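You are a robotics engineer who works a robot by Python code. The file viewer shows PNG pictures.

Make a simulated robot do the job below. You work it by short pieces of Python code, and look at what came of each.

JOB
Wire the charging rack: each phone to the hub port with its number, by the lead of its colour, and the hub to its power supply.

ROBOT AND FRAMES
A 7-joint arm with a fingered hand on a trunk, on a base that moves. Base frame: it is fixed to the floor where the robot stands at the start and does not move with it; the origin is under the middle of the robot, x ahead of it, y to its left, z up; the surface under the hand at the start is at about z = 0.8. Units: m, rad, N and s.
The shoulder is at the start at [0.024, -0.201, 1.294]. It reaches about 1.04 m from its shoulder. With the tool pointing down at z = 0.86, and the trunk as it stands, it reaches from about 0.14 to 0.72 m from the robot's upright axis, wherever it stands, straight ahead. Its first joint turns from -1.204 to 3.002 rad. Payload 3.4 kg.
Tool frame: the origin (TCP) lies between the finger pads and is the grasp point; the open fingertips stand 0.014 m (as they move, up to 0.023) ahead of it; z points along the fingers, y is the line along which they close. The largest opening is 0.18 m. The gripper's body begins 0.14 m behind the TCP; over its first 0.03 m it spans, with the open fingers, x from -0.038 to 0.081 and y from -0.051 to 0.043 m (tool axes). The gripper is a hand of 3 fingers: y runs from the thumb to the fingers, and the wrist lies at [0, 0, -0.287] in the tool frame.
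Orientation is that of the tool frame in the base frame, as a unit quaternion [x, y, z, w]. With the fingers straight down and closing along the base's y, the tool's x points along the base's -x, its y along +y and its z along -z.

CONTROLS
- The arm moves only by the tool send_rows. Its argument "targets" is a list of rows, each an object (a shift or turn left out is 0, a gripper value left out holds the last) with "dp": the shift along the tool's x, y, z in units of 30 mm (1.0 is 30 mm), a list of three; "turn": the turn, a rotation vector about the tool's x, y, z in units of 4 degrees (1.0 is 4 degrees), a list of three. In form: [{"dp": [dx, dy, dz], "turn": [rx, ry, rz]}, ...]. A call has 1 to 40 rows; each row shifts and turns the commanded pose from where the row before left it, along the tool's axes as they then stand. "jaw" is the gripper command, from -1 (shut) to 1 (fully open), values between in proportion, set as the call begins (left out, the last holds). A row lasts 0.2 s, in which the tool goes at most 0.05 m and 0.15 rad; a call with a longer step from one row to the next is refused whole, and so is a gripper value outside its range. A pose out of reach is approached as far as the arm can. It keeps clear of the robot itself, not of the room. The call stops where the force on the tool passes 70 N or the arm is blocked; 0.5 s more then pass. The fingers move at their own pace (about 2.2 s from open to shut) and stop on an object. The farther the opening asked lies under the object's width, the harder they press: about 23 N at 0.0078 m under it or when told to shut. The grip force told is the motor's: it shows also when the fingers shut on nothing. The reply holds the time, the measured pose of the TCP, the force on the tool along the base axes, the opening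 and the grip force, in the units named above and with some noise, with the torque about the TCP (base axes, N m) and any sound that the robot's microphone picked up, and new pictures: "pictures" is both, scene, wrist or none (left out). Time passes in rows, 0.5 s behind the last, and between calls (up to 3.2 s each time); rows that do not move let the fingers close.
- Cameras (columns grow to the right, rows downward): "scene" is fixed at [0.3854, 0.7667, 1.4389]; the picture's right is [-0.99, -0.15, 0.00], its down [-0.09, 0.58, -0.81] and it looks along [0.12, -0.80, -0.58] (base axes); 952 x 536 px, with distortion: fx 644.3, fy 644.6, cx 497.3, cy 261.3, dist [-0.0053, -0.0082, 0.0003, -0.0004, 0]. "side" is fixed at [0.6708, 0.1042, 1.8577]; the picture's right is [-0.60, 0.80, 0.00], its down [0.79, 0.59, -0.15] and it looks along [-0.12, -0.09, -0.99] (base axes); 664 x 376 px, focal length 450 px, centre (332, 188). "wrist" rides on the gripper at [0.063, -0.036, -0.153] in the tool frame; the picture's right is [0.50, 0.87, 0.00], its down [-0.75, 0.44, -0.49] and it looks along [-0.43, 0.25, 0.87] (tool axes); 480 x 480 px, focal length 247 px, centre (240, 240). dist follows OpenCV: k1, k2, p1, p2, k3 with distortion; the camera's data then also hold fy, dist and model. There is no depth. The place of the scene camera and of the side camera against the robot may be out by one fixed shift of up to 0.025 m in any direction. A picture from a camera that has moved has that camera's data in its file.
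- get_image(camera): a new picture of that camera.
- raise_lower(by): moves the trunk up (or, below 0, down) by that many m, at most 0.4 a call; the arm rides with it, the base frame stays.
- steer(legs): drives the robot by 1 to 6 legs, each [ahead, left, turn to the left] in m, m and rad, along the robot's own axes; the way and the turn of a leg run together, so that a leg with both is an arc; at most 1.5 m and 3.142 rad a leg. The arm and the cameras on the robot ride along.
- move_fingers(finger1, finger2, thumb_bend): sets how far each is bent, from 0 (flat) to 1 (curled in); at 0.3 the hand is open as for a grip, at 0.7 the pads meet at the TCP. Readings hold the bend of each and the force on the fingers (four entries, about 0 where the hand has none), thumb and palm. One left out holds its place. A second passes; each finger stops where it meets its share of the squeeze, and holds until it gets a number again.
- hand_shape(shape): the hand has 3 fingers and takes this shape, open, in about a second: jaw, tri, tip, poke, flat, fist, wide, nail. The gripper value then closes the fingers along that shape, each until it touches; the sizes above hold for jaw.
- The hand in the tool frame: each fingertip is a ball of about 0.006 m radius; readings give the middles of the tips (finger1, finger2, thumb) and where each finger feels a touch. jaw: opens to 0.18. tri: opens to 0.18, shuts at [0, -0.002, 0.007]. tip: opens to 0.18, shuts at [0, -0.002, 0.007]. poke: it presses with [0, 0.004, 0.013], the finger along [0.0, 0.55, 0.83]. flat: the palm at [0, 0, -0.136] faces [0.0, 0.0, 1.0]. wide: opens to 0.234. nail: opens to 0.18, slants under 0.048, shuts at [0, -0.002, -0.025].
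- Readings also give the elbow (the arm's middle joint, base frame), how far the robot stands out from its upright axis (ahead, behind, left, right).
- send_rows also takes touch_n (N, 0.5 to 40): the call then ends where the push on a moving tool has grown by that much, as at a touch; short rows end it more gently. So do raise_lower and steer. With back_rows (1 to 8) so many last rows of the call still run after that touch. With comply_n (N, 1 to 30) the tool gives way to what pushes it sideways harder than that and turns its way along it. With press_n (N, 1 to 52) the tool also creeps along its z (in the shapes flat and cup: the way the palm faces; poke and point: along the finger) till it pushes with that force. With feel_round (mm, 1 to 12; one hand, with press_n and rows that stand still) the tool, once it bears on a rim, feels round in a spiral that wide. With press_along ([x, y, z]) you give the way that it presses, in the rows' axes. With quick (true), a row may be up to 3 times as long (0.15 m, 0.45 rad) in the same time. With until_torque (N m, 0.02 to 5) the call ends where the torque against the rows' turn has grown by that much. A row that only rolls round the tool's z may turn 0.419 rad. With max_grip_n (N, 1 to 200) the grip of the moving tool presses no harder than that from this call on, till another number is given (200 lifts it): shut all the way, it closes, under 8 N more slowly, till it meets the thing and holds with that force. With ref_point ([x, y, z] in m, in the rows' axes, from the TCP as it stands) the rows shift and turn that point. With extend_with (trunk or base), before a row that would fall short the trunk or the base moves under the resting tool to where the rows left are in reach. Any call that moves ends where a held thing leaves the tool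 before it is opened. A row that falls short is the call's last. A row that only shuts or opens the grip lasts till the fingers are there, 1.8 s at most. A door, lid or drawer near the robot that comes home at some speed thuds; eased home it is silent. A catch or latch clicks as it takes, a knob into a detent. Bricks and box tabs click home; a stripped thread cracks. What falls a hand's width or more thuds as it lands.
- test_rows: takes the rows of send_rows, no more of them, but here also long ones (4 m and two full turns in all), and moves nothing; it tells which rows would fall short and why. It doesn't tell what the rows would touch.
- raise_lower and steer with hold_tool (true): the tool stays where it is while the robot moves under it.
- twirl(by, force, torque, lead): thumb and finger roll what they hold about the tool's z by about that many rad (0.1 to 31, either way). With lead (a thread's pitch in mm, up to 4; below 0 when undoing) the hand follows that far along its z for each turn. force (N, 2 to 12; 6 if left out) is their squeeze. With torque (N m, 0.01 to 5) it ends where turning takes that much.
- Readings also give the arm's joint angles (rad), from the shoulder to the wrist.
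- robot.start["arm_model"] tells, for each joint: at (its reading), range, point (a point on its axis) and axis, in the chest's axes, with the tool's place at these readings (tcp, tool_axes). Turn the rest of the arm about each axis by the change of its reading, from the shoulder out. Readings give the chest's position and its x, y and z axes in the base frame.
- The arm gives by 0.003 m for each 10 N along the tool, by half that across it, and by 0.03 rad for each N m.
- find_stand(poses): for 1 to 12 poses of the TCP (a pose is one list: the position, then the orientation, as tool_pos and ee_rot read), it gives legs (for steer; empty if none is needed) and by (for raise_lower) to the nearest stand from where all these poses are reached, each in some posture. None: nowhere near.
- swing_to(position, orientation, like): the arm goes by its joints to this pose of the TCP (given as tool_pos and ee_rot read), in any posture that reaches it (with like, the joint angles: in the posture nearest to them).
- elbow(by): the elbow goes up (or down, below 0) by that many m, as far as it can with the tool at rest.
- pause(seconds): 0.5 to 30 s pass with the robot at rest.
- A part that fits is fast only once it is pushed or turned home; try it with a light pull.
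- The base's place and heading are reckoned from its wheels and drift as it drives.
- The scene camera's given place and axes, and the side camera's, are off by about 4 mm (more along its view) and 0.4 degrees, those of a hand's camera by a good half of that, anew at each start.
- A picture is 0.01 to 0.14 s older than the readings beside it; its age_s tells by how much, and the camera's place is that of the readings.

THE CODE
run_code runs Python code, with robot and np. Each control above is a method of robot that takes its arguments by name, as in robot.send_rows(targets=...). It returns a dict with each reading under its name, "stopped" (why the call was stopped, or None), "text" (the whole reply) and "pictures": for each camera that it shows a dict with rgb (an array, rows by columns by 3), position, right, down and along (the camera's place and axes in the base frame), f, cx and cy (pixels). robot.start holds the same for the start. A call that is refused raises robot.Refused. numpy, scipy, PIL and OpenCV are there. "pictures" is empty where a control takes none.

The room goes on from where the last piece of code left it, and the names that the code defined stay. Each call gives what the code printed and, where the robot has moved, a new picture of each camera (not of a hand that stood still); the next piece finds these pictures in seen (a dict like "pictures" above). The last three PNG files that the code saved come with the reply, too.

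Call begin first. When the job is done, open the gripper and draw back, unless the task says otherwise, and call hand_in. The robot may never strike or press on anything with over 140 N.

Request:
begin()

```text
The code runs in /workdir/runs/start0.
t: 0.0
tool_pos: [0.4337, -0.0953, 1.1561]
ee_rot: [-0.001, 1.0, 0.001, 0.0]
force: [-0.1, 0.5, 0.1]
moment: [0.01, 0.02, 0.02]
grip_width: 0.1799
grasp_force: 0.1
shape: jaw
bend: [0.3, 0.3, 0.3]
finger forces: [0.1, 0.0, 0.0, 0.0, 0.1, 0.0]
fingertips: [[0.0824, 0.0473, 0.0073], [-0.083, 0.047, 0.0073], [-0.0001, -0.0963, 0.0069]]
joint angles: [1.66, 0.67, -1.26, 1.845, -1.415, 1.897, 2.779]
elbow: [0.3452, -0.4176, 1.3272]
trunk travel left (down, up): [-0.4, 0.142]
robot x, y, heading: [-0.0018, 0.0029, 0.003]
stands out: [0.546, 0.256, 0.239, 0.499]
chest position: [0.0087, -0.0049, 1.2937]
chest axes: [[0.9998, 0.0001, -0.0178], [0.0, 1.0, 0.0037], [0.0178, -0.0037, 0.9998]]
at 0 s; pictures: scene, wrist, side
```

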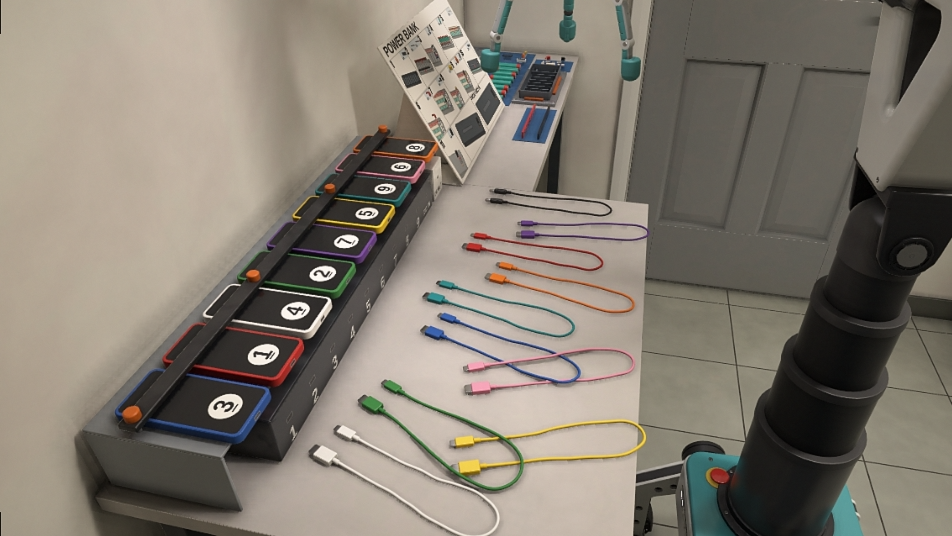

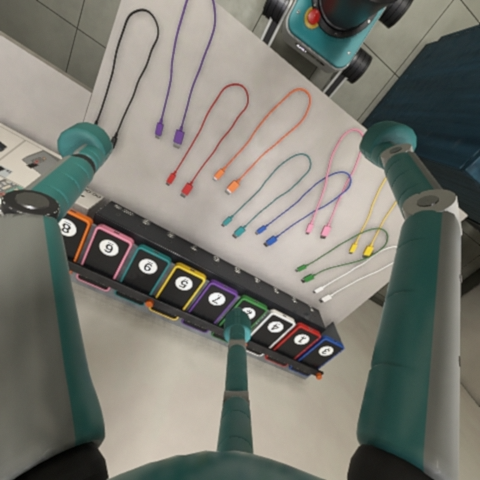

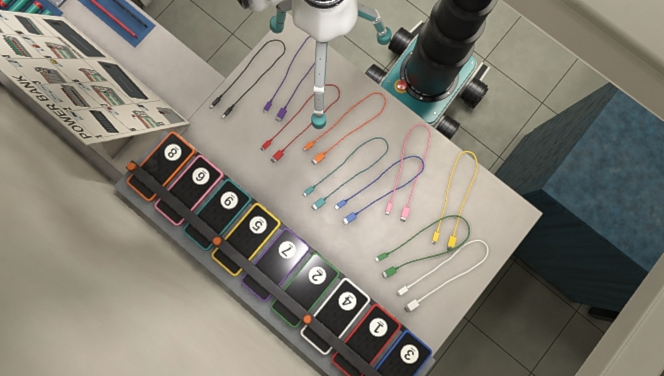

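```python
import numpy as np, cv2
from PIL import Image
S=robot.start
print(S.keys())
for k,v in S.items():
    if k not in('pictures',): print(k, v)
for k,p in S['pictures'].items():
    print(k,{a:(b if a!='rgb' else b.shape) for a,b in p.items()})
def crop(p,x0,y0,x1,y1,s,name):
    im=p['rgb'] if isinstance(p,dict) else p
    c=im[y0:y1,x0:x1]
    c=cv2.resize(c,None,fx=s,fy=s,interpolation=cv2.INTER_CUBIC)
    Image.fromarray(c).save(name)
crop(S['pictures']['scene'],230,130,530,480,3.5,'a.png')
crop(S['pictures']['wrist'],60,80,400,400,3.5,'b.png')
crop(S['pictures']['side'],100,20,520,376,3,'c.png')
```

```text
dict_keys(['stopped', 'text', 't', 'tool_pos', 'ee_rot', 'force', 'moment', 'grip_width', 'grasp_force', 'shape', 'bend', 'finger forces', 'fingertips', 'joint angles', 'elbow', 'trunk travel left (down, up)', 'robot x, y, heading', 'stands out', 'chest position', 'chest axes', 'pictures', 'arm_model'])
stopped None
text t: 0.0
tool_pos: [0.4337, -0.0953, 1.1561]
ee_rot: [-0.001, 1.0, 0.001, 0.0]
force: [-0.1, 0.5, 0.1]
moment: [0.01, 0.02, 0.02]
grip_width: 0.1799
grasp_force: 0.1
shape: jaw
bend: [0.3, 0.3, 0.3]
finger forces: [0.1, 0.0, 0.0, 0.0, 0.1, 0.0]
fingertips: [[0.0824, 0.0473, 0.0073], [-0.083, 0.047, 0.0073], [-0.0001, -0.0963, 0.0069]]
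joint angles: [1.66, 0.67, -1.26, 1.845, -1.415, 1.897, 2.779]
elbow: [0.3452, -0.4176, 1.3272]
trunk travel left (down, up): [-0.4, 0.142]
robot x, y, heading: [-0.0018, 0.0029, 0.003]
stands out: [0.546, 0.256, 0.239, 0.499]
chest position: [0.0087, -0.0049, 1.2937]
chest axes: [[0.9998, 0.0001, -0.0178], [0.0, 1.0, 0.0037], [0.0178, -0.0037, 0.9998]]
t 0.0
tool_pos [0.4337, -0.0953, 1.1561]
ee_rot [-0.001, 1.0, 0.001, 0.0]
force [-0.1, 0.5, 0.1]
moment [0.01, 0.02, 0.02]
grip_width 0.1799
grasp_force 0.1
shape jaw
bend [0.3, 0.3, 0.3]
finger forces [0.1, 0.0, 0.0, 0.0, 0.1, 0.0]
fingertips [[0.0824, 0.0473, 0.0073], [-0.083, 0.047, 0.0073], [-0.0001, -0.0963, 0.0069]]
joint angles [1.66, 0.67, -1.26, 1.845, -1.415, 1.897, 2.779]
elbow [0.3452, -0.4176, 1.3272]
trunk travel left (down, up) [-0.4, 0.142]
robot x, y, heading [-0.0018, 0.0029, 0.003]
stands out [0.546, 0.256, 0.239, 0.499]
chest position [0.0087, -0.0049, 1.2937]
chest axes [[0.9998, 0.0001, -0.0178], [0.0, 1.0, 0.0037], [0.0178, -0.0037, 0.9998]]
arm_model {'at': [1.65998, 0.67108, -1.26083, 1.84411, -1.41476, 1.89787, 2.77839], 'range': [[-1.15192, 2.96706], [-0.40143, 2.56563], [-2.56563, 2.56563], [0.03491, 2.51327], [-2.86234, 2.86234], [-2.00713, 2.00713], [-3.00197, 3.00197]], 'point': [[0.0161, -0.1212, 0.001], [0.0161, -0.1961, 0.0013], [0.1062, -0.2679, 0.0099], [0.3342, -0.4113, 0.0413], [0.4008, -0.3232, 0.0833], [0.4185, -0.0853, 0.1597], [0.4196, -0.0857, 0.1047]], 'axis': [[-0.0001, -1.0, 0.0037], [0.092, -0.0037, -0.9957], [0.7798, -0.6215, 0.0744], [-0.2765, -0.2353, 0.9318], [0.3302, 0.8873, 0.3221], [-0.9345, 0.3554, -0.0208], [0.0198, -0.0065, -0.9998]], 'slides': [False, False, False, False, False, False, False], 'tcp': [0.4242, -0.0872, -0.1274], 'tool_axes': [[-0.9998, 0.0002, -0.0198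], [0.0003, 1.0, -0.0065], [0.0198, -0.0065, -0.9998]]}
scene {'position': array([0.3854, 0.7667, 1.4389]), 'right': array([-0.989 , -0.1476,  0.    ]), 'down': array([-0.0859,  0.5758, -0.8131]), 'along': array([ 0.12  , -0.8042, -0.5821]), 'f': 644.3, 'cx': 497.3, 'cy': 261.3, 'fy': 644.6, 'dist': array([-0.0053, -0.0082,  0.0003, -0.0004,  0.    ]), 'model': 'radial', 'age_s': 0.027, 'rgb': (536, 952, 3)}
wrist {'position': array([ 0.37  , -0.1309,  1.3083]), 'right': array([-0.5011,  0.8654,  0.0009]), 'down': array([0.7537, 0.4359, 0.492 ]), 'along': array([ 0.4253,  0.2471, -0.8706]), 'f': 247.3, 'cx': 240.0, 'cy': 240.0, 'age_s': 0.04, 'rgb': (480, 480, 3)}
side {'position': array([0.6708, 0.1042, 1.8577]), 'right': array([-0.598 ,  0.8015,  0.    ]), 'down': array([ 0.7929,  0.5916, -0.1461]), 'along': array([-0.1171, -0.0873, -0.9893]), 'f': 450.4, 'cx': 332.0, 'cy': 188.0, 'age_s': 0.043, 'rgb': (376, 664, 3)}
at 0 s; pictures: a.png, b.png, c.png
```

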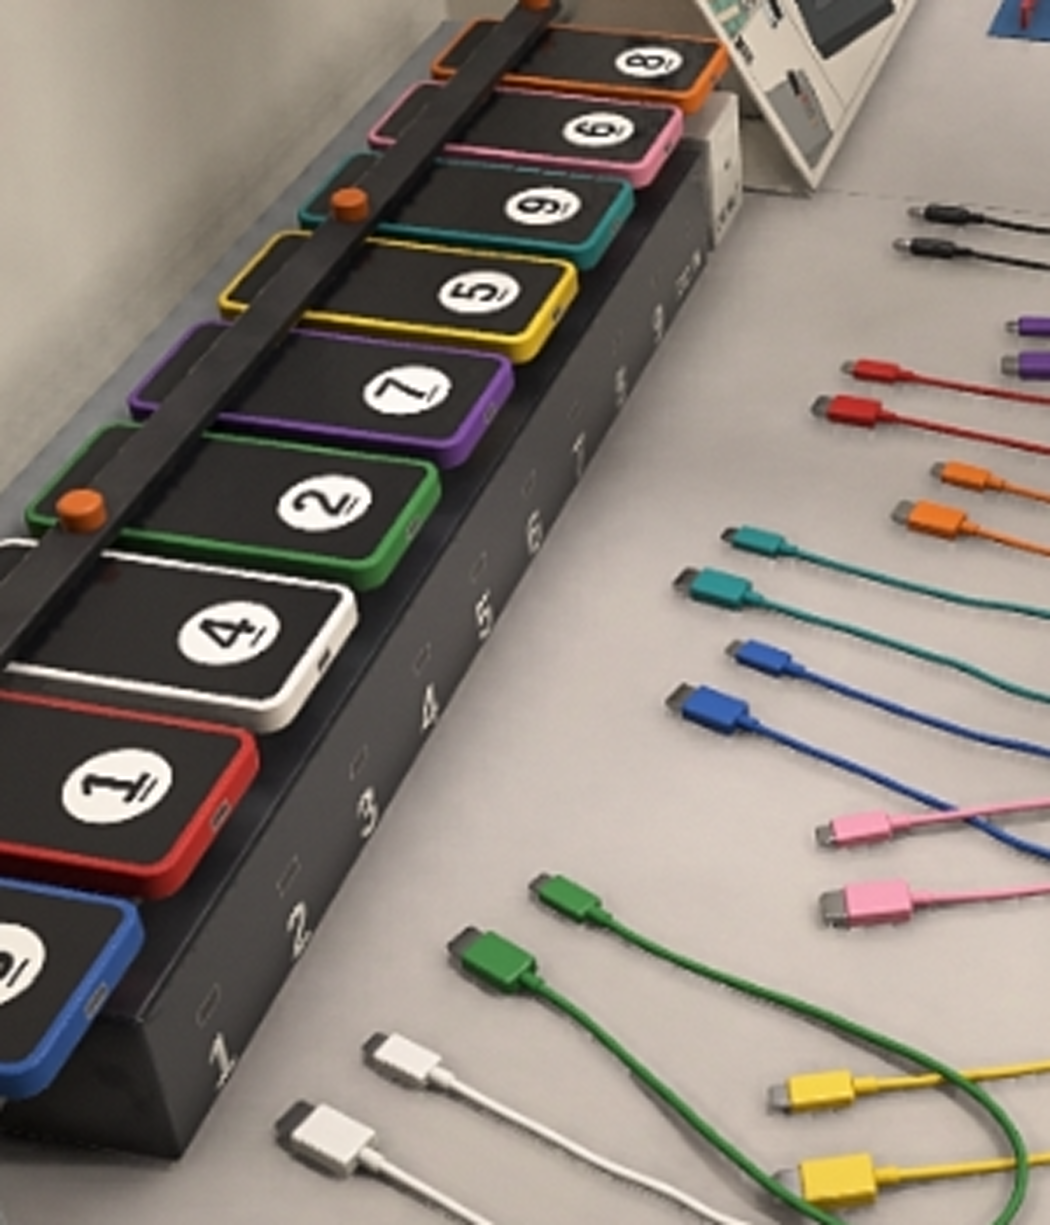

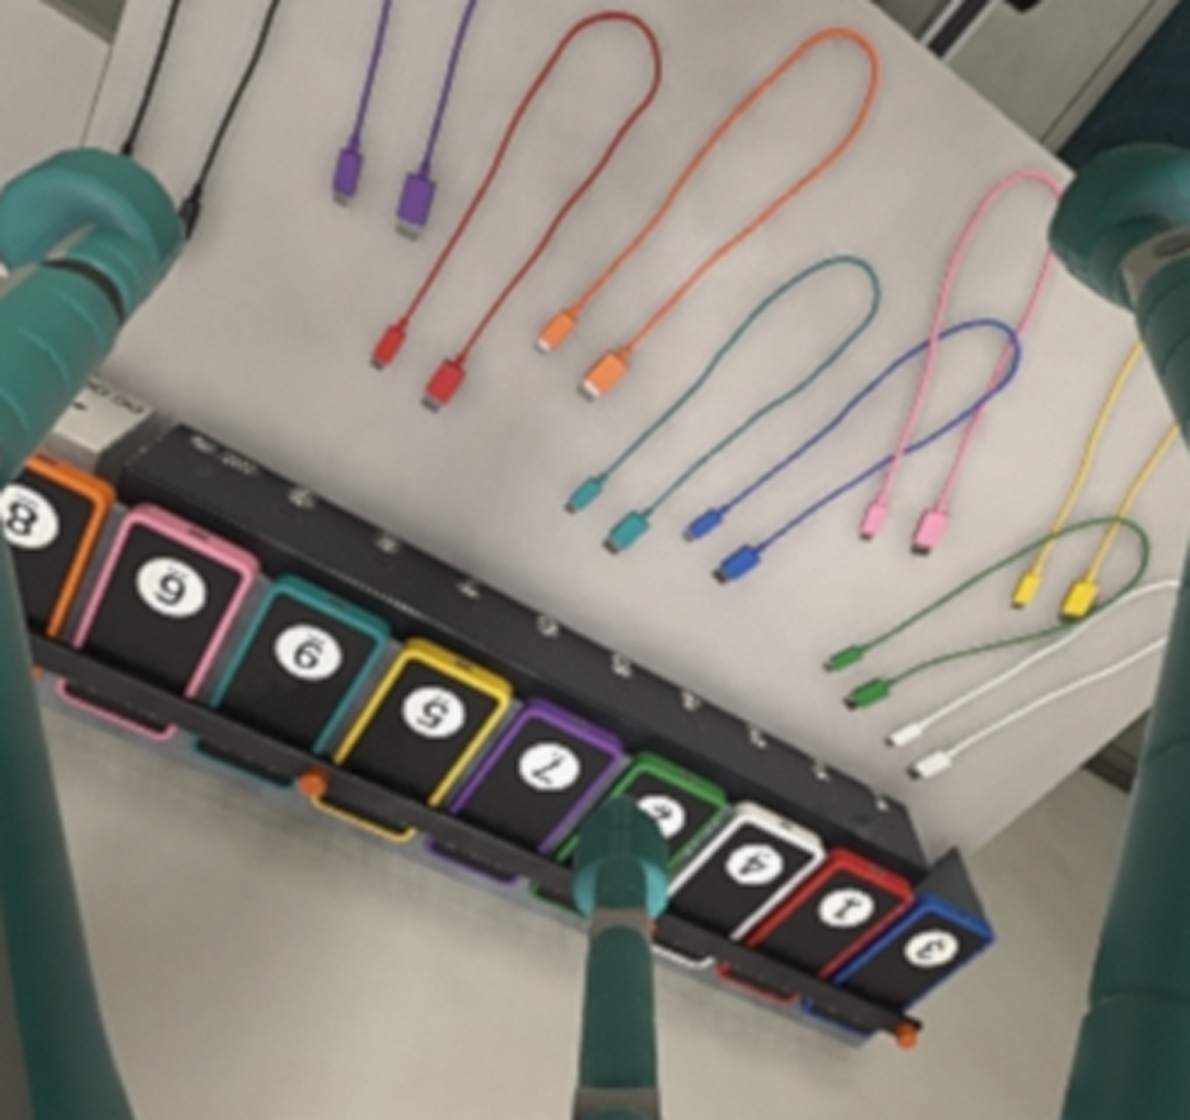

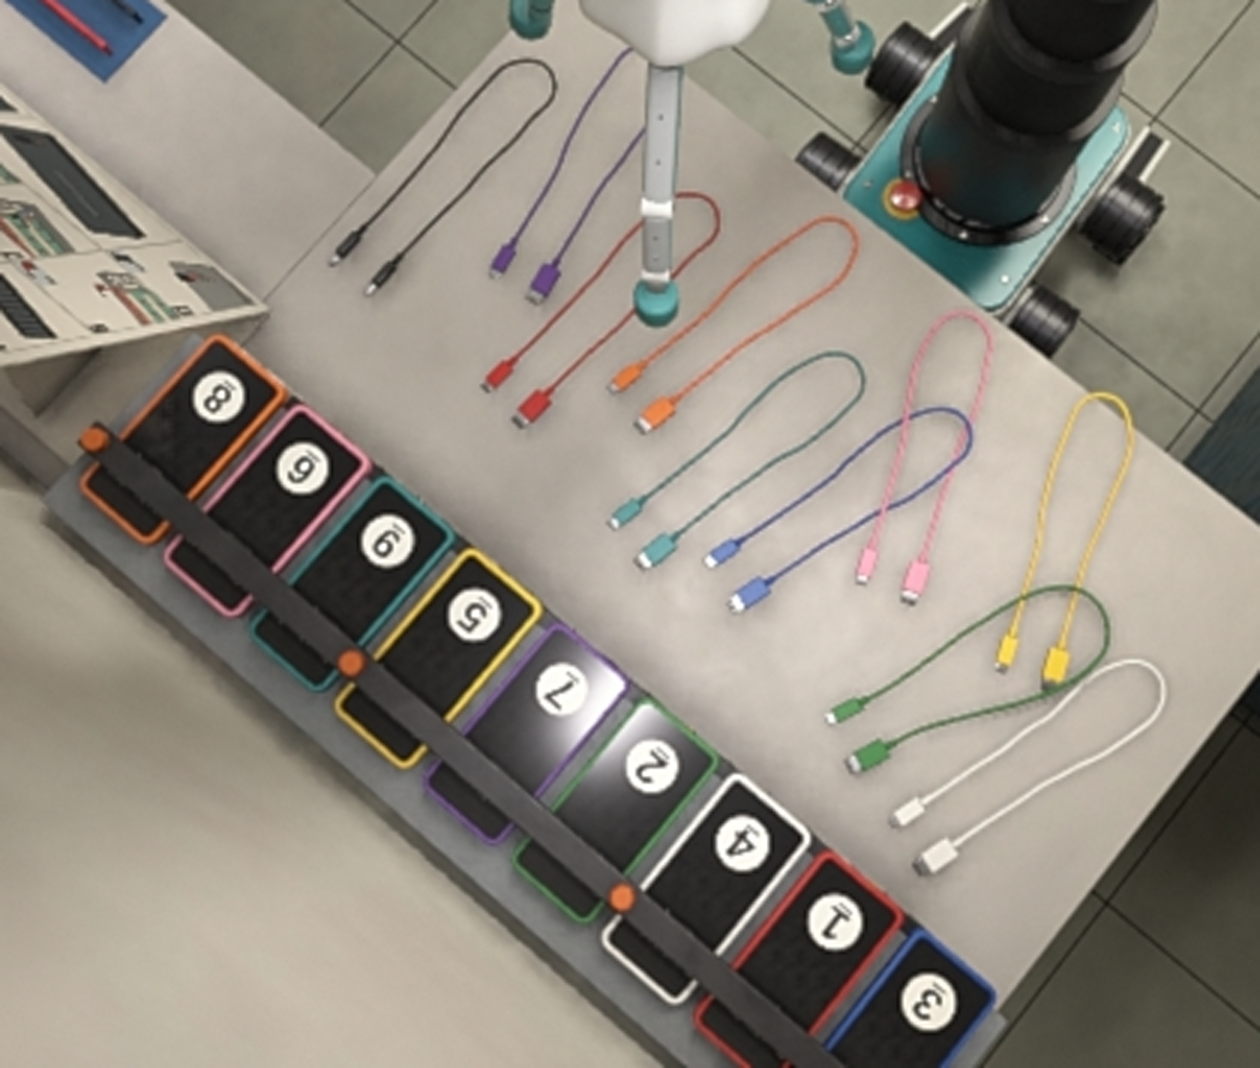

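```python
import time, os
print(os.cpu_count())
from scipy.spatial.transform import Rotation as Rot
np.set_printoptions(precision=4,suppress=True,linewidth=160)
def camR(p): return np.array([p['right'],p['down'],p['along']]).T
def ray(p,u,v):
    fy=p.get('fy',p['f'])
    if 'dist' in p:
        K=np.array([[p['f'],0,p['cx']],[0,fy,p['cy']],[0,0,1.]])
        x,y=cv2.undistortPoints(np.array([[[u,v]]],float),K,np.array(p['dist']))[0,0]
    else: x,y=(u-p['cx'])/p['f'],(v-p['cy'])/fy
    d=camR(p)@np.array([x,y,1.]); return np.array(p['position']),d/np.linalg.norm(d)
def onplane(p,u,v,val,ax=2):
    o,d=ray(p,u,v); return o+d*(val-o[ax])/d[ax]
def proj(p,X):
    X=np.atleast_2d(X); c=(X-p['position'])@camR(p)
    x=c[:,0]/c[:,2];y=c[:,1]/c[:,2]
    if 'dist' in p:
        k1,k2,p1,p2,k3=p['dist'];r2=x*x+y*y;q=1+k1*r2+k2*r2*r2
        x,y=x*q+2*p1*x*y+p2*(r2+2*x*x),y*q+p1*(r2+2*y*y)+2*p2*x*y
    return np.stack([p['f']*x+p['cx'],p.get('fy',p['f'])*y+p['cy']],1).squeeze()
def tri(obs):
    A=np.zeros((3,3));b=np.zeros(3)
    rs=[ray(*o) for o in obs]
    for o,d in rs:
        M=np.eye(3)-np.outer(d,d);A+=M;b+=M@o
    X=np.linalg.solve(A,b)
    return X,np.array([np.linalg.norm(np.cross(X-o,d)) for o,d in rs])
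P0=S['pictures'];sc,wr,sd=P0['scene'],P0['wrist'],P0['side']
def A_(x,y): return (sc,230+x/3.5,130+y/3.5)
def B_(x,y): return (wr,60+x/3.5,80+y/3.5)
def C_(x,y): return (sd,100+x/3,20+y/3)
for n,o in dict(redA=[A_(852,410),B_(445,381),C_(535,407)],whiteA=[A_(330,1140),B_(933,765),C_(938,857)],tealA=[A_(720,587),B_(628,531),C_(658,550)],
  l5=[A_(478,292),B_(433,712),C_(475,614)],l1=[A_(117,785),B_(846,908),C_(834,921)],lpink=[A_(598,130),B_(171,587),C_(302,468)],
  ).items():
    print(n,tri(o),tri(o[:2]))
for n,o in dict(p1=[A_(220,818),B_(880,868)],p5=[A_(557,310),B_(463,663)],h1=[A_(222,1058),B_(882,803)],h5=[A_(484,617),B_(622,664)],h9=[A_(658,325),B_(300,497)],hubcorner=[A_(180,1155),B_(900,800)]).items():
    print(n,tri(o))
for uv in [(648,203),(634,535),(97,500),(440,185)]: print(onplane(sc,*uv,0.8))
```

```text
2
redA (array([ 0.5623, -0.1415,  0.8074]), array([0.0005, 0.0041, 0.0043])) (array([ 0.5642, -0.1453,  0.8049]), array([0.0007, 0.0007]))
whiteA (array([0.6579, 0.3148, 0.8027]), array([0.0039, 0.0059, 0.0073])) (array([0.6614, 0.3108, 0.7993]), array([0.0019, 0.0019]))
tealA (array([0.5957, 0.0043, 0.8059]), array([0.0011, 0.0049, 0.0055])) (array([0.5979, 0.0002, 0.8036]), array([0.0004, 0.0004]))
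l5 (array([ 0.7152, -0.062 ,  0.9074]), array([0.003 , 0.0042, 0.0047])) (array([ 0.7172, -0.0659,  0.9059]), array([0.002, 0.002]))
l1 (array([0.7359, 0.2613, 0.9045]), array([0.0053, 0.0065, 0.0072])) (array([0.7394, 0.2566, 0.9018]), array([0.0036, 0.0036]))
lpink (array([ 0.7052, -0.2222,  0.9086]), array([0.0014, 0.0018, 0.002 ])) (array([ 0.7055, -0.2238,  0.9083]), array([0.0011, 0.0011]))
p1 (array([0.7023, 0.2594, 0.8942]), array([0.0043, 0.0043]))
p5 (array([ 0.6802, -0.0646,  0.9003]), array([0.0024, 0.0024]))
h1 (array([0.706 , 0.2919, 0.811 ]), array([0.0021, 0.0021]))
h5 (array([0.6898, 0.0474, 0.8124]), array([0.0015, 0.0015]))
h9 (array([ 0.6747, -0.1931,  0.815 ]), array([0.0006, 0.0006]))
hubcorner (array([0.7114, 0.3198, 0.7914]), array([0.004, 0.004]))
[ 0.2551 -0.3526  0.8   ]
[0.2981 0.3599 0.8   ]
[0.8947 0.4069 0.8   ]
[ 0.6722 -0.3632  0.8   ]
at 0 s; pictures: none, as the robot has not moved
```

```python
LAST={'r':S}
def keep(r):
    LAST['r']=r; return r
def pose(r=None):
    r=r or LAST['r']; return np.array(r['tool_pos'],float),Rot.from_quat(r['ee_rot'])
def rows_to(p0,R0,p1,R1,step=0.03,astep=0.12,nmin=1):
    p0=np.array(p0,float);p1=np.array(p1,float)
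    rv=(R0.inv()*R1).as_rotvec()
    n=max(nmin,int(np.ceil(np.linalg.norm(p1-p0)/step-1e-9)),int(np.ceil(np.linalg.norm(rv)/astep-1e-9)))
    rows=[]
    for i in range(n):
        Ri=R0*Rot.from_rotvec(rv*i/n)
        rows.append({'dp':(Ri.inv().apply((p1-p0)/n)/0.03).tolist(),'turn':(rv/n/np.radians(4)).tolist()})
    return rows
Z={'dp':[0,0,0],'turn':[0,0,0]}
def send(rows,**k): 
    r=keep(robot.send_rows(targets=rows,**k))
    if r['stopped']: print('STOPPED:',r['stopped'])
    return r
def brief(r=None):
    r=r or LAST['r']
    print('t',r['t'],'p',r['tool_pos'],'q',r['ee_rot'],'F',r['force'],'M',r['moment'],'w',r['grip_width'],'g',r['grasp_force'])
def save(im,name,s=1):
    if s!=1: im=cv2.resize(im,None,fx=s,fy=s,interpolation=cv2.INTER_CUBIC)
    Image.fromarray(im).save(name)
def cropim(im,x0,y0,x1,y1,s):
    M=np.array([[s,0,-x0*s+(s-1)/2],[0,s,-y0*s+(s-1)/2]],float)
    return cv2.warpAffine(im,M,(int((x1-x0)*s),int((y1-y0)*s)),flags=cv2.INTER_CUBIC)
def img(cam):
    r=robot.get_image(camera=cam); return r
r=img('wrist'); print(r.keys()); print(r['text'])
ims=[]
for sh,jaw in [('jaw',-0.75),('jaw',-1),('tip',-0.75),('tip',-1),('nail',-0.75),('nail',-1)]:
    if jaw!=-1: keep(robot.hand_shape(shape=sh))
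    r=send([Z]*3,jaw=jaw,pictures='both',max_grip_n=10); 
    r=send([Z]*3,pictures='both')
    print(sh,jaw,r['grip_width'],r['fingertips'],r['bend'],r['grasp_force'])
    ims.append((r['pictures']['wrist']['rgb'],r['pictures']['scene']['rgb']))
save(np.vstack([np.hstack([cropim(a,160,160,320,320,3) for a,b in ims[::2]]),np.hstack([cropim(a,160,160,320,320,3) for a,b in ims[1::2]])]),'a.png')
save(np.vstack([np.hstack([cropim(b,500,0,620,100,4) for a,b in ims[::2]]),np.hstack([cropim(b,500,0,620,100,4) for a,b in ims[1::2]])]),'b.png')
print(r['text'])
```

```text
dict_keys(['stopped', 'text', 'taken', 'pictures'])
taken
jaw -0.75 0.0212 [[0.0156, 0.009, 0.0074], [-0.0153, 0.0086, 0.0079], [0.0007, -0.0164, 0.0076]] [0.65, 0.65, 0.66] 0.1
jaw -1 0.0001 [[0.0041, 0.0038, 0.0072], [-0.0038, 0.0044, 0.008], [0.0003, -0.003, 0.0067]] [0.7, 0.7, 0.7] 10.0
tip -0.75 0.0214 [[0.0151, 0.0088, 0.0065], [-0.0148, 0.0084, 0.0069], [-0.0004, -0.0172, 0.008]] [0.65, 0.65, 0.66] 0.0
tip -1 0.0 [[0.0039, 0.0031, 0.0075], [-0.0037, 0.0026, 0.0072], [-0.0005, -0.0041, 0.0069]] [0.7, 0.7, 0.71] 9.3
nail -0.75 0.0221 [[0.0151, 0.009, -0.0241], [-0.0148, 0.0085, -0.0241], [0.0001, -0.018, -0.025]] [0.71, 0.71, 0.48] 0.1
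nail -1 0.0 [[0.0039, 0.0021, -0.0249], [-0.0052, 0.0023, -0.0255], [-0.0001, -0.005, -0.0257]] [0.75, 0.75, 0.49] 10.0
t: 21.1
tool_pos: [0.4323, -0.0952, 1.157]
ee_rot: [-0.001, 1.0, 0.001, 0.0]
force: [-0.9, -0.7, 0.3]
mean force: [0.06, -0.21, 0.21]
moment: [0.0, 0.01, 0.02]
grip_width: 0.0
grasp_force: 10.0
shape: nail
bend: [0.75, 0.75, 0.49]
finger forces: [0.1, 0.0, 0.1, 0.1, 0.1, 0.0]
fingertips: [[0.0039, 0.0021, -0.0249], [-0.0052, 0.0023, -0.0255], [-0.0001, -0.005, -0.0257]]
joint angles: [1.662, 0.668, -1.26, 1.845, -1.412, 1.899, 2.784]
elbow: [0.345, -0.4168, 1.328]
joints allow a turn about the tool's z of: [0.175, -5.76]
trunk travel left (down, up): [-0.4, 0.142]
robot x, y, heading: [-0.0018, 0.0029, 0.003]
stands out: [0.545, 0.256, 0.239, 0.498]
chest position: [0.0087, -0.0049, 1.2937]
chest axes: [[0.9998, 0.0001, -0.0179], [0.0, 1.0, 0.0037], [0.0179, -0.0037, 0.9998]]
at 21 s; pictures: scene, wrist, side, a.png, b.png
```

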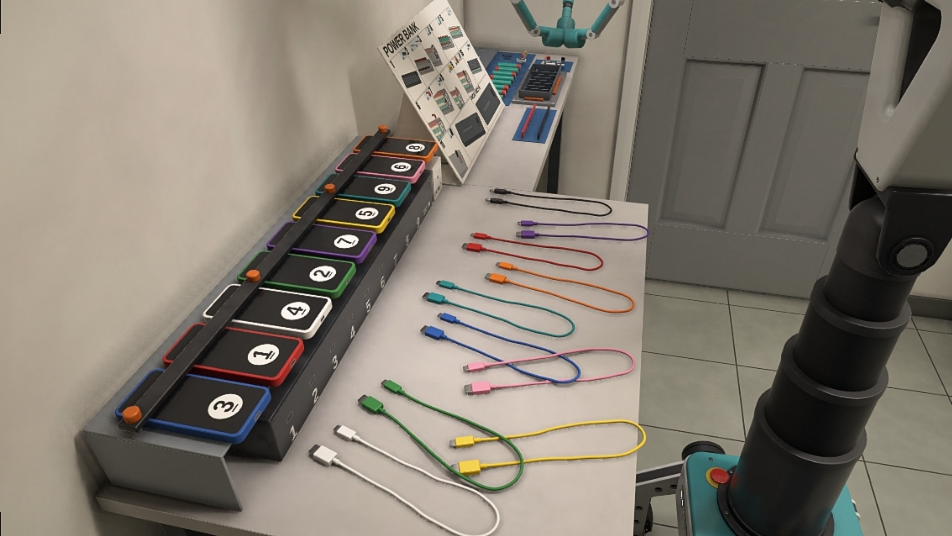

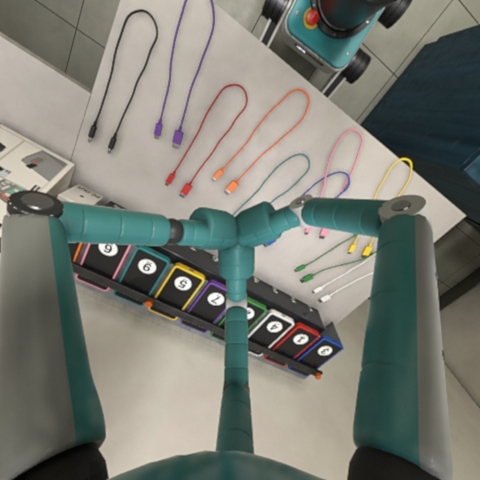

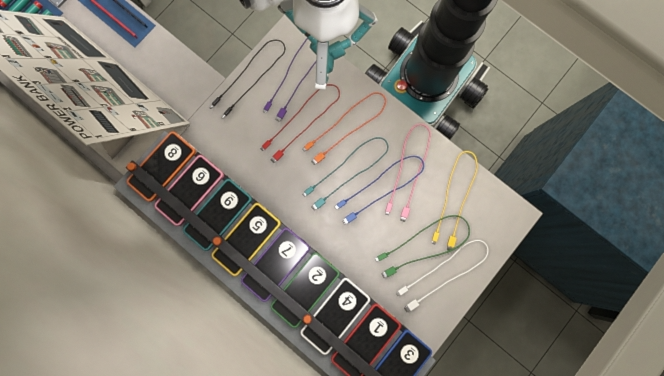

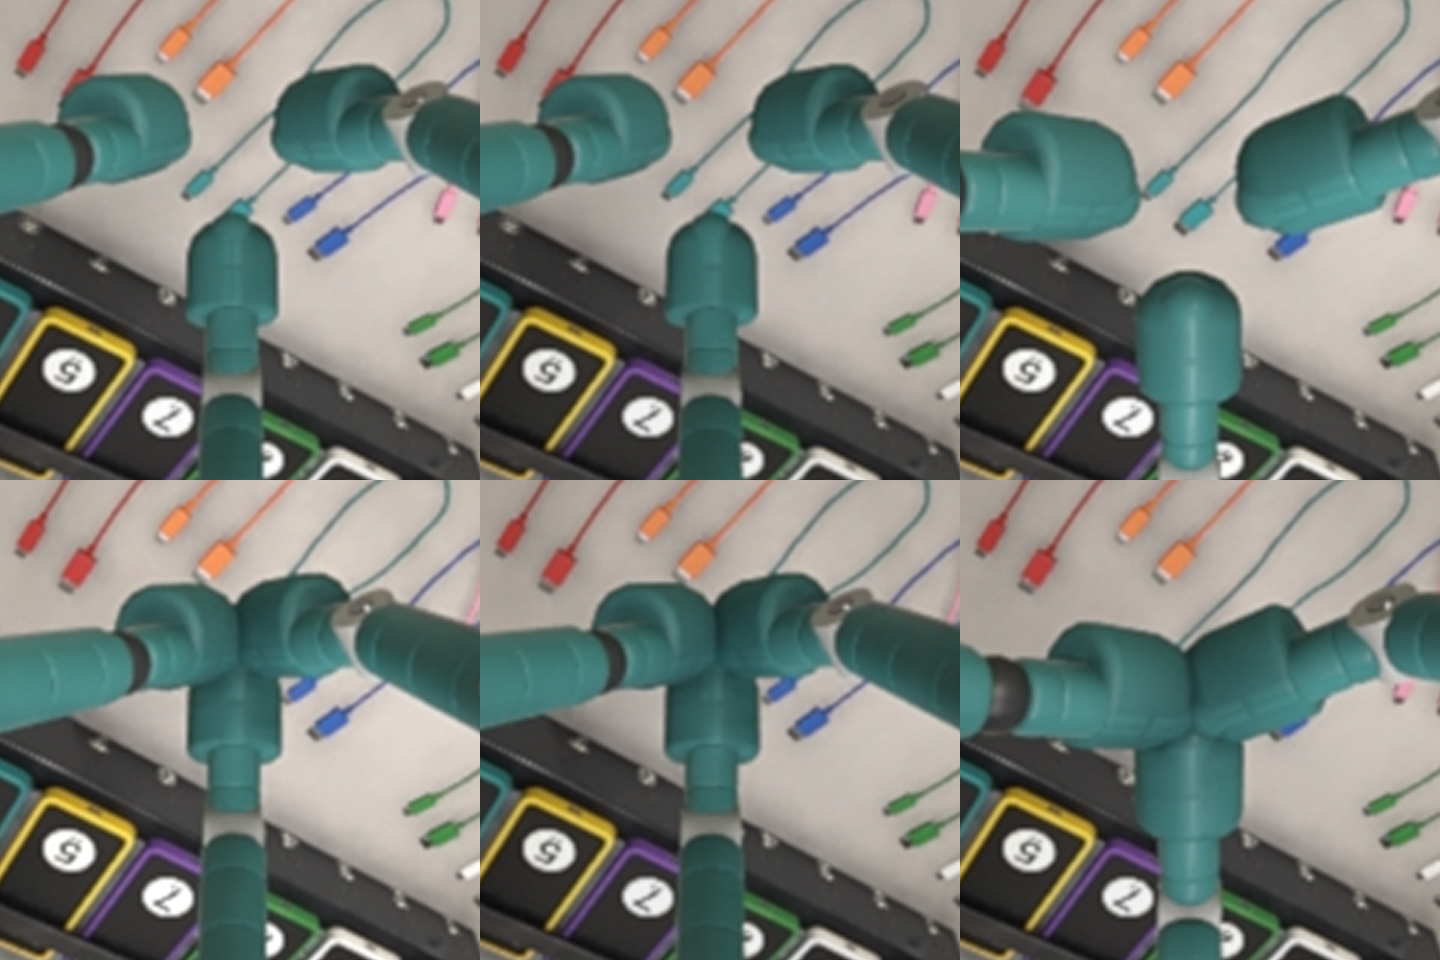

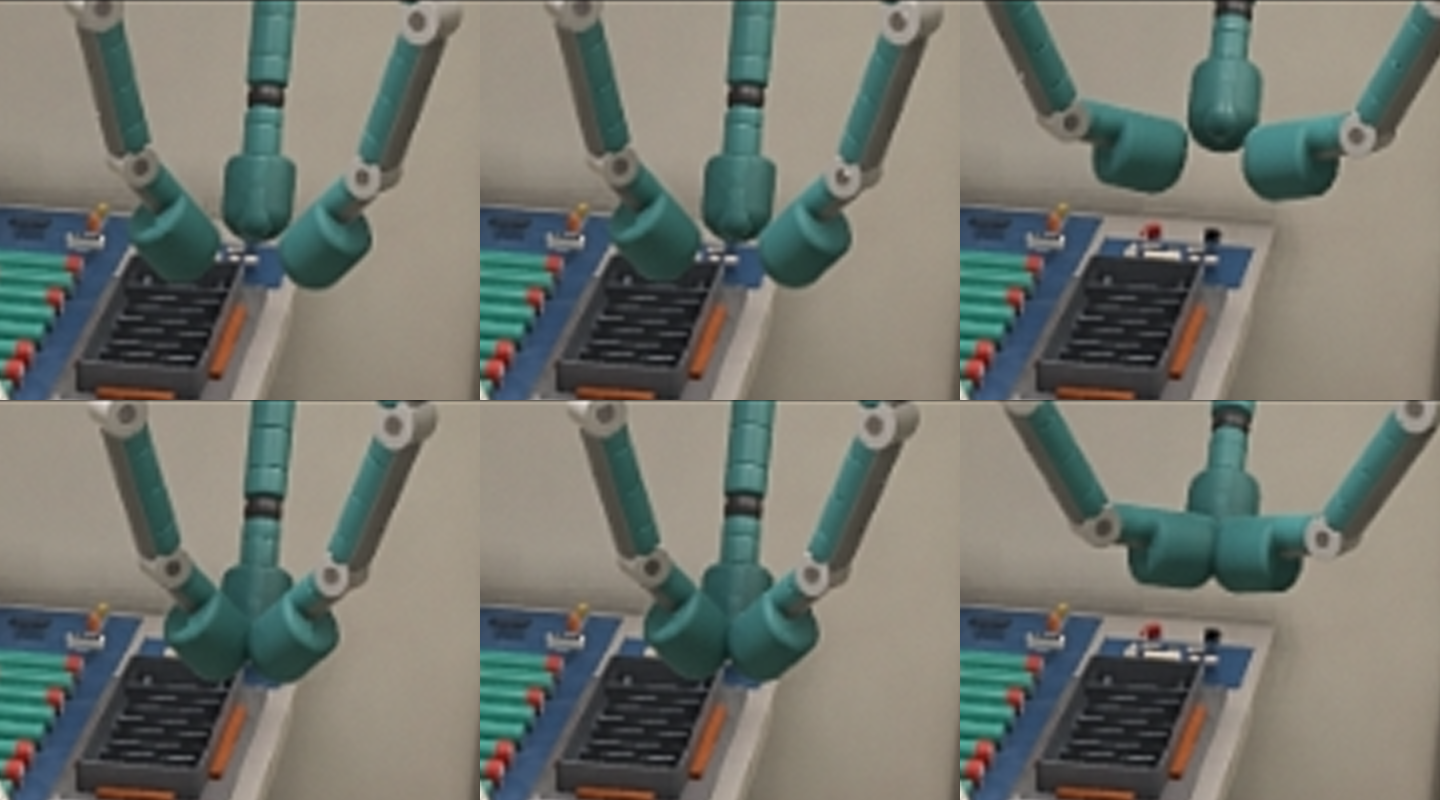

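```python
keep(robot.hand_shape(shape='jaw'))
ims=[]
for b in [0.0,0.1,0.2,0.3,0.4,0.5,0.6,0.65,0.7,0.75,0.8,0.9,1.0]:
    r=keep(robot.move_fingers(thumb_bend=b)); r=keep(robot.move_fingers(thumb_bend=b))
    print(b,r['bend'],r['fingertips'][2],r['grip_width'],r['finger forces'])
    if b in (0.0,0.8,0.9,1.0): ims.append(img('scene')['pictures']['scene']['rgb'])
keep(robot.move_fingers(thumb_bend=0.3));keep(robot.move_fingers(thumb_bend=0.3))
for b in [0.0,0.2,0.5,0.6,0.65,0.7,0.75,0.8,0.9,1.0]:
    r=keep(robot.move_fingers(finger1=b)); r=keep(robot.move_fingers(finger1=b))
    print(b,r['bend'],r['fingertips'][0],r['grip_width'],r['finger forces'])
    if b in (0.0,0.8,0.9,1.0): ims.append(img('scene')['pictures']['scene']['rgb'])
keep(robot.hand_shape(shape='jaw'))
save(np.vstack([np.hstack([cropim(b,440,0,700,110,2) for b in ims[i:i+2]]) for i in range(0,8,2)]),'a.png')
print(r['text'])
```

```text
0.0 [0.3, 0.3, 0.02] [-0.0008, -0.138, -0.0154] 0.1899 [0.1, 0.0, 0.0, 0.0, 0.0, 0.0]
0.1 [0.3, 0.3, 0.08] [0.0003, -0.1251, -0.0067] 0.1784 [0.0, 0.1, 0.0, 0.0, 0.1, 0.1]
0.2 [0.3, 0.3, 0.18] [0.0, -0.1105, 0.002] 0.1652 [0.0, 0.0, 0.0, 0.0, 0.0, 0.1]
0.3 [0.3, 0.3, 0.3] [0.0007, -0.0963, 0.0069] 0.1518 [0.0, 0.0, 0.0, 0.1, 0.1, 0.1]
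0.4 [0.3, 0.3, 0.4] [0.0, -0.0741, 0.0069] 0.1333 [0.0, 0.0, 0.1, 0.1, 0.0, 0.1]
0.5 [0.3, 0.3, 0.5] [0.0005, -0.052, 0.0072] 0.1151 [0.0, 0.2, 0.0, 0.0, 0.0, 0.0]
0.6 [0.3, 0.3, 0.6] [0.0001, -0.0298, 0.0062] 0.0988 [0.1, 0.0, 0.0, 0.0, 0.1, 0.0]
0.65 [0.3, 0.3, 0.65] [-0.0004, -0.0187, 0.0061] 0.0912 [0.0, 0.1, 0.0, 0.0, 0.0, 0.1]
0.7 [0.3, 0.3, 0.7] [0.0001, -0.0078, 0.0072] 0.0849 [0.0, 0.0, 0.0, 0.1, 0.1, 0.1]
0.75 [0.3, 0.3, 0.75] [0.0006, 0.0046, 0.0018] 0.0791 [0.0, 0.0, 0.0, 0.0, 0.0, 0.0]
0.8 [0.3, 0.3, 0.8] [0.0001, 0.0175, -0.0039] 0.0747 [0.0, 0.0, 0.1, 0.0, 0.0, 0.1]
0.9 [0.3, 0.3, 0.9] [0.0002, 0.0365, -0.0191] 0.073 [0.0, 0.1, 0.1, 0.0, 0.0, 0.0]
1.0 [0.3, 0.3, 1.0] [0.0004, 0.0529, -0.038] 0.0796 [0.0, 0.0, 0.0, 0.1, 0.0, 0.0]
0.0 [0.0, 0.3, 0.3] [0.1201, 0.0688, -0.0155] 0.1898 [0.1, 0.1, 0.1, 0.0, 0.0, 0.0]
0.2 [0.2, 0.3, 0.3] [0.0958, 0.0555, 0.0021] 0.1645 [0.0, 0.1, 0.0, 0.0, 0.0, 0.0]
0.5 [0.45, 0.3, 0.3] [0.0546, 0.0317, 0.0094] 0.1246 [0.0, 0.0, 0.1, 0.0, 0.1, 0.0]
0.6 [0.6, 0.3, 0.3] [0.0253, 0.0137, 0.0073] 0.0987 [0.1, 0.1, 0.0, 0.0, 0.0, 0.0]
0.65 [0.65, 0.3, 0.3] [0.015, 0.009, 0.0064] 0.0908 [0.0, 0.0, 0.0, 0.0, 0.1, 0.0]
0.7 [0.7, 0.3, 0.3] [0.0046, 0.0025, 0.0068] 0.0847 [0.0, 0.0, 0.1, 0.0, 0.1, 0.0]
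0.75 [0.75, 0.3, 0.3] [-0.0074, -0.0039, -0.0023] 0.0779 [0.1, 0.1, 0.0, 0.0, 0.0, 0.0]
0.8 [0.8, 0.3, 0.3] [-0.0179, -0.0097, -0.0135] 0.0753 [0.1, 0.0, 0.0, 0.0, 0.0, 0.1]
0.9 [0.9, 0.3, 0.3] [-0.0327, -0.0186, -0.0394] 0.0818 [0.0, 0.0, 0.0, 0.0, 0.0, 0.1]
1.0 [1.0, 0.3, 0.3] [-0.0385, -0.0222, -0.0689] 0.0978 [0.1, 0.0, 0.1, 0.0, 0.0, 0.1]
t: 72.5
tool_pos: [0.4323, -0.0952, 1.157]
ee_rot: [-0.001, 1.0, 0.001, 0.0]
force: [-1.0, 0.2, -0.6]
mean force: [-0.02, 0.14, -0.23]
moment: [0.01, -0.03, 0.01]
grip_width: 0.0978
grasp_force: 0.0
shape: fingers
bend: [1.0, 0.3, 0.3]
finger forces: [0.1, 0.0, 0.1, 0.0, 0.0, 0.1]
fingertips: [[-0.0385, -0.0222, -0.0689], [-0.083, 0.0477, 0.0071], [-0.0002, -0.0955, 0.0071]]
joint angles: [1.662, 0.668, -1.26, 1.845, -1.412, 1.899, 2.784]
elbow: [0.345, -0.4168, 1.328]
trunk travel left (down, up): [-0.4, 0.142]
robot x, y, heading: [-0.0018, 0.0029, 0.003]
stands out: [0.545, 0.256, 0.239, 0.498]
chest position: [0.0087, -0.0049, 1.2937]
chest axes: [[0.9998, 0.0001, -0.0179], [0.0, 1.0, 0.0037], [0.0179, -0.0037, 0.9998]]
at 73 s; pictures: scene, wrist, side, a.png
```

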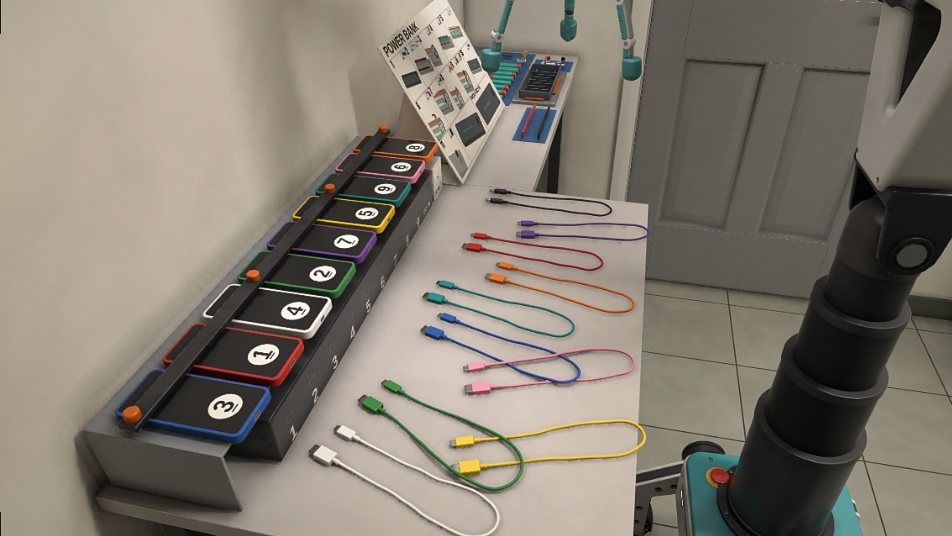

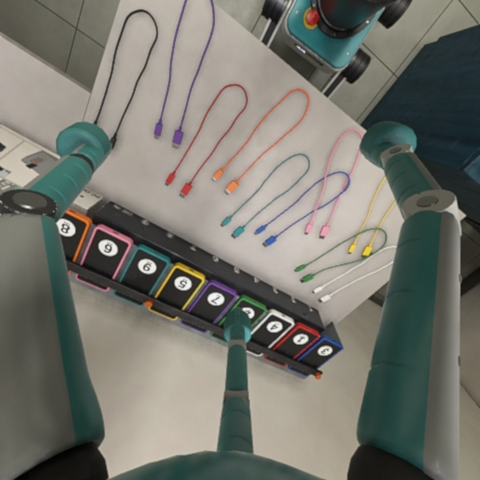

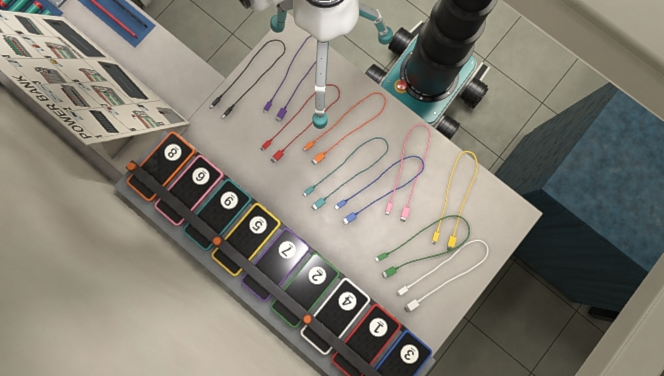

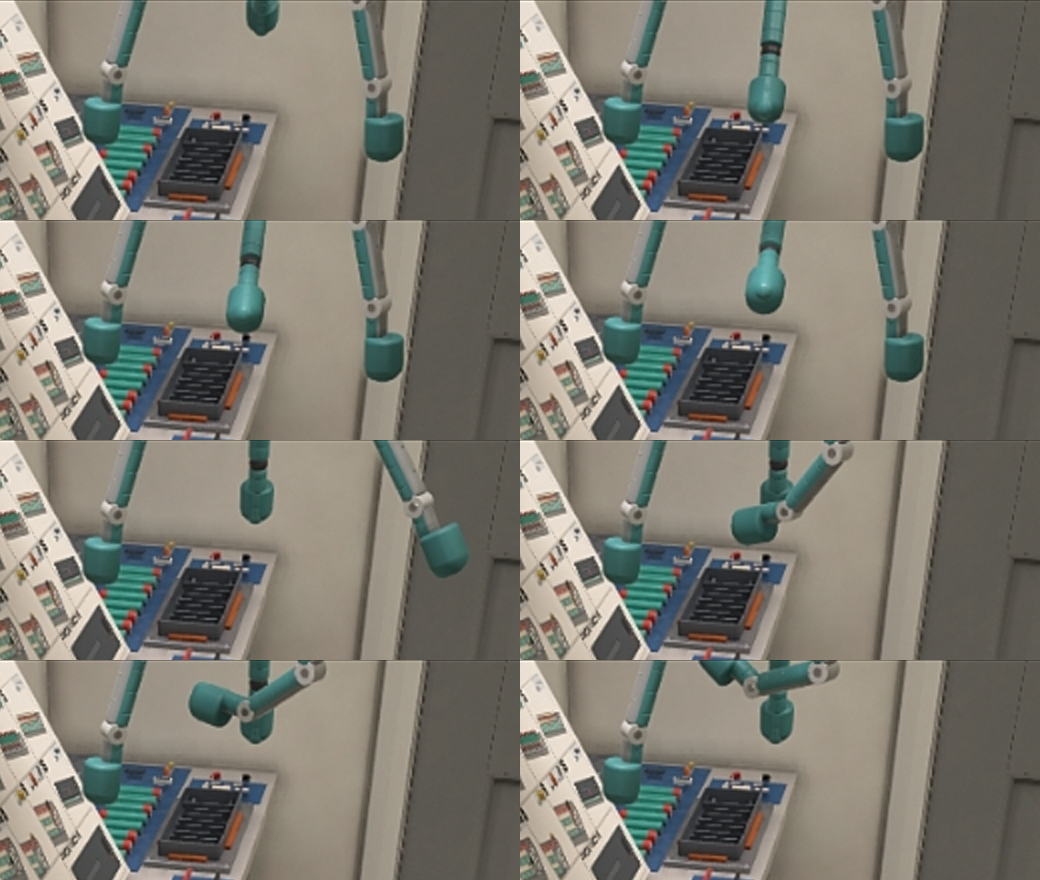

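```python
RD=Rot.from_quat([0,1,0,0])
def RR(yaw=0,tilt=0,roll=0):
    # yaw about base z (deg), tilt: fingers point forward by tilt (deg), roll about tool z
    return Rot.from_euler('z',yaw,degrees=True)*Rot.from_euler('y',-tilt,degrees=True)*RD*Rot.from_euler('z',roll,degrees=True)
def goto(p,R=None,step=0.03,astep=0.12,settle=1,fix=1,**k):
    p0,R0=pose(); R=R if R is not None else R0
    r=send(rows_to(p0,R0,p,R,step,astep)+[Z]*settle,**k)
    for i in range(fix):
        p0,R0=pose()
        if r['stopped']: break
        if np.linalg.norm(p0-p)>0.0006 or (R0.inv()*R).magnitude()>0.006:
            r=send(rows_to(p0,R0,p,R,step,astep)+[Z],**{a:b for a,b in k.items() if a in('pictures','touch_n')})
    return r
def snap(cam='wrist',n=1):
    ps=[img(cam)['pictures'][cam] for i in range(n)]
    p=dict(ps[-1]); p['rgb']=np.clip(np.mean([q['rgb'].astype(float) for q in ps],0)+0.5,0,255).astype(np.uint8)
    for k in('position','right','down','along'): p[k]=np.mean([q[k] for q in ps],0)
    p['tool']=pose(); return p
print(robot.test_rows(targets=rows_to(*pose(),[0.50,-0.2,0.87],RD,1,3))['text'])
SV=[]
for P in [(0.48,-0.22,0.87),(0.51,-0.10,0.87),(0.54,0.03,0.87),(0.52,0.15,0.87),(0.55,0.27,0.87)]:
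    r=goto(np.array(P),RD,fix=0); brief()
    SV.append(snap('wrist',4))
save(np.vstack([np.hstack([cropim(p['rgb'],120,140,360,380,3) for p in SV[i:i+2]]) for i in (0,2)]),'a.png')
save(cropim(SV[4]['rgb'],120,140,360,380,4),'b.png')
print(r['text'])
```

```text
every row is in reach
fingertips at the last pose, as now bent (base frame): [[0.417, -0.152, 0.863], [0.583, -0.152, 0.863], [0.5, -0.297, 0.864]]
t 76.1 p [0.4794, -0.2206, 0.869] q [-0.001, 1.0, 0.001, -0.001] F [0.2, -0.1, -0.2] M [0.0, 0.0, -0.02] w 0.1792 g 0.2
t 77.8 p [0.5092, -0.1003, 0.873] q [-0.001, 1.0, 0.001, 0.0] F [-0.3, 0.4, 0.6] M [0.04, 0.0, -0.01] w 0.1792 g 0.1
t 79.3 p [0.5444, 0.0308, 0.8694] q [0.001, 1.0, -0.003, 0.0] F [-0.4, -0.7, 0.1] M [0.01, -0.01, 0.04] w 0.1792 g 0.1
t 80.8 p [0.519, 0.148, 0.8675] q [0.001, 1.0, 0.001, 0.001] F [-1.1, 0.4, -0.4] M [-0.05, 0.0, -0.01] w 0.1792 g 0.1
t 83.4 p [0.5491, 0.2718, 0.8729] q [0.001, 1.0, -0.001, -0.002] F [-0.7, -0.5, -0.4] M [0.03, -0.01, -0.02] w 0.1792 g 0.0
t: 83.4
tool_pos: [0.5491, 0.2718, 0.8729]
ee_rot: [0.001, 1.0, -0.001, -0.002]
force: [-0.7, -0.5, -0.4]
moment: [0.03, -0.01, -0.02]
grip_width: 0.1792
grasp_force: 0.0
shape: jaw
bend: [0.3, 0.3, 0.3]
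finger forces: [0.0, 0.1, 0.1, 0.0, 0.0, 0.0]
fingertips: [[0.0832, 0.0482, 0.0074], [-0.083, 0.0477, 0.0071], [-0.0003, -0.0975, 0.0067]]
joint angles: [1.328, -0.382, -1.468, 0.529, -1.866, 1.464, 2.487]
elbow: [0.3582, -0.0262, 1.2086]
joints allow a turn about the tool's z of: [0.524, -5.411]
trunk travel left (down, up): [-0.4, 0.142]
robot x, y, heading: [-0.0018, 0.0029, 0.003]
stands out: [0.653, 0.256, 0.33, 0.278]
chest position: [0.008, -0.0003, 1.294]
chest axes: [[0.9998, 0.0, -0.0181], [0.0, 1.0, 0.0002], [0.0181, -0.0002, 0.9998]]
at 83 s; pictures: scene, wrist, side, a.png, b.png
```

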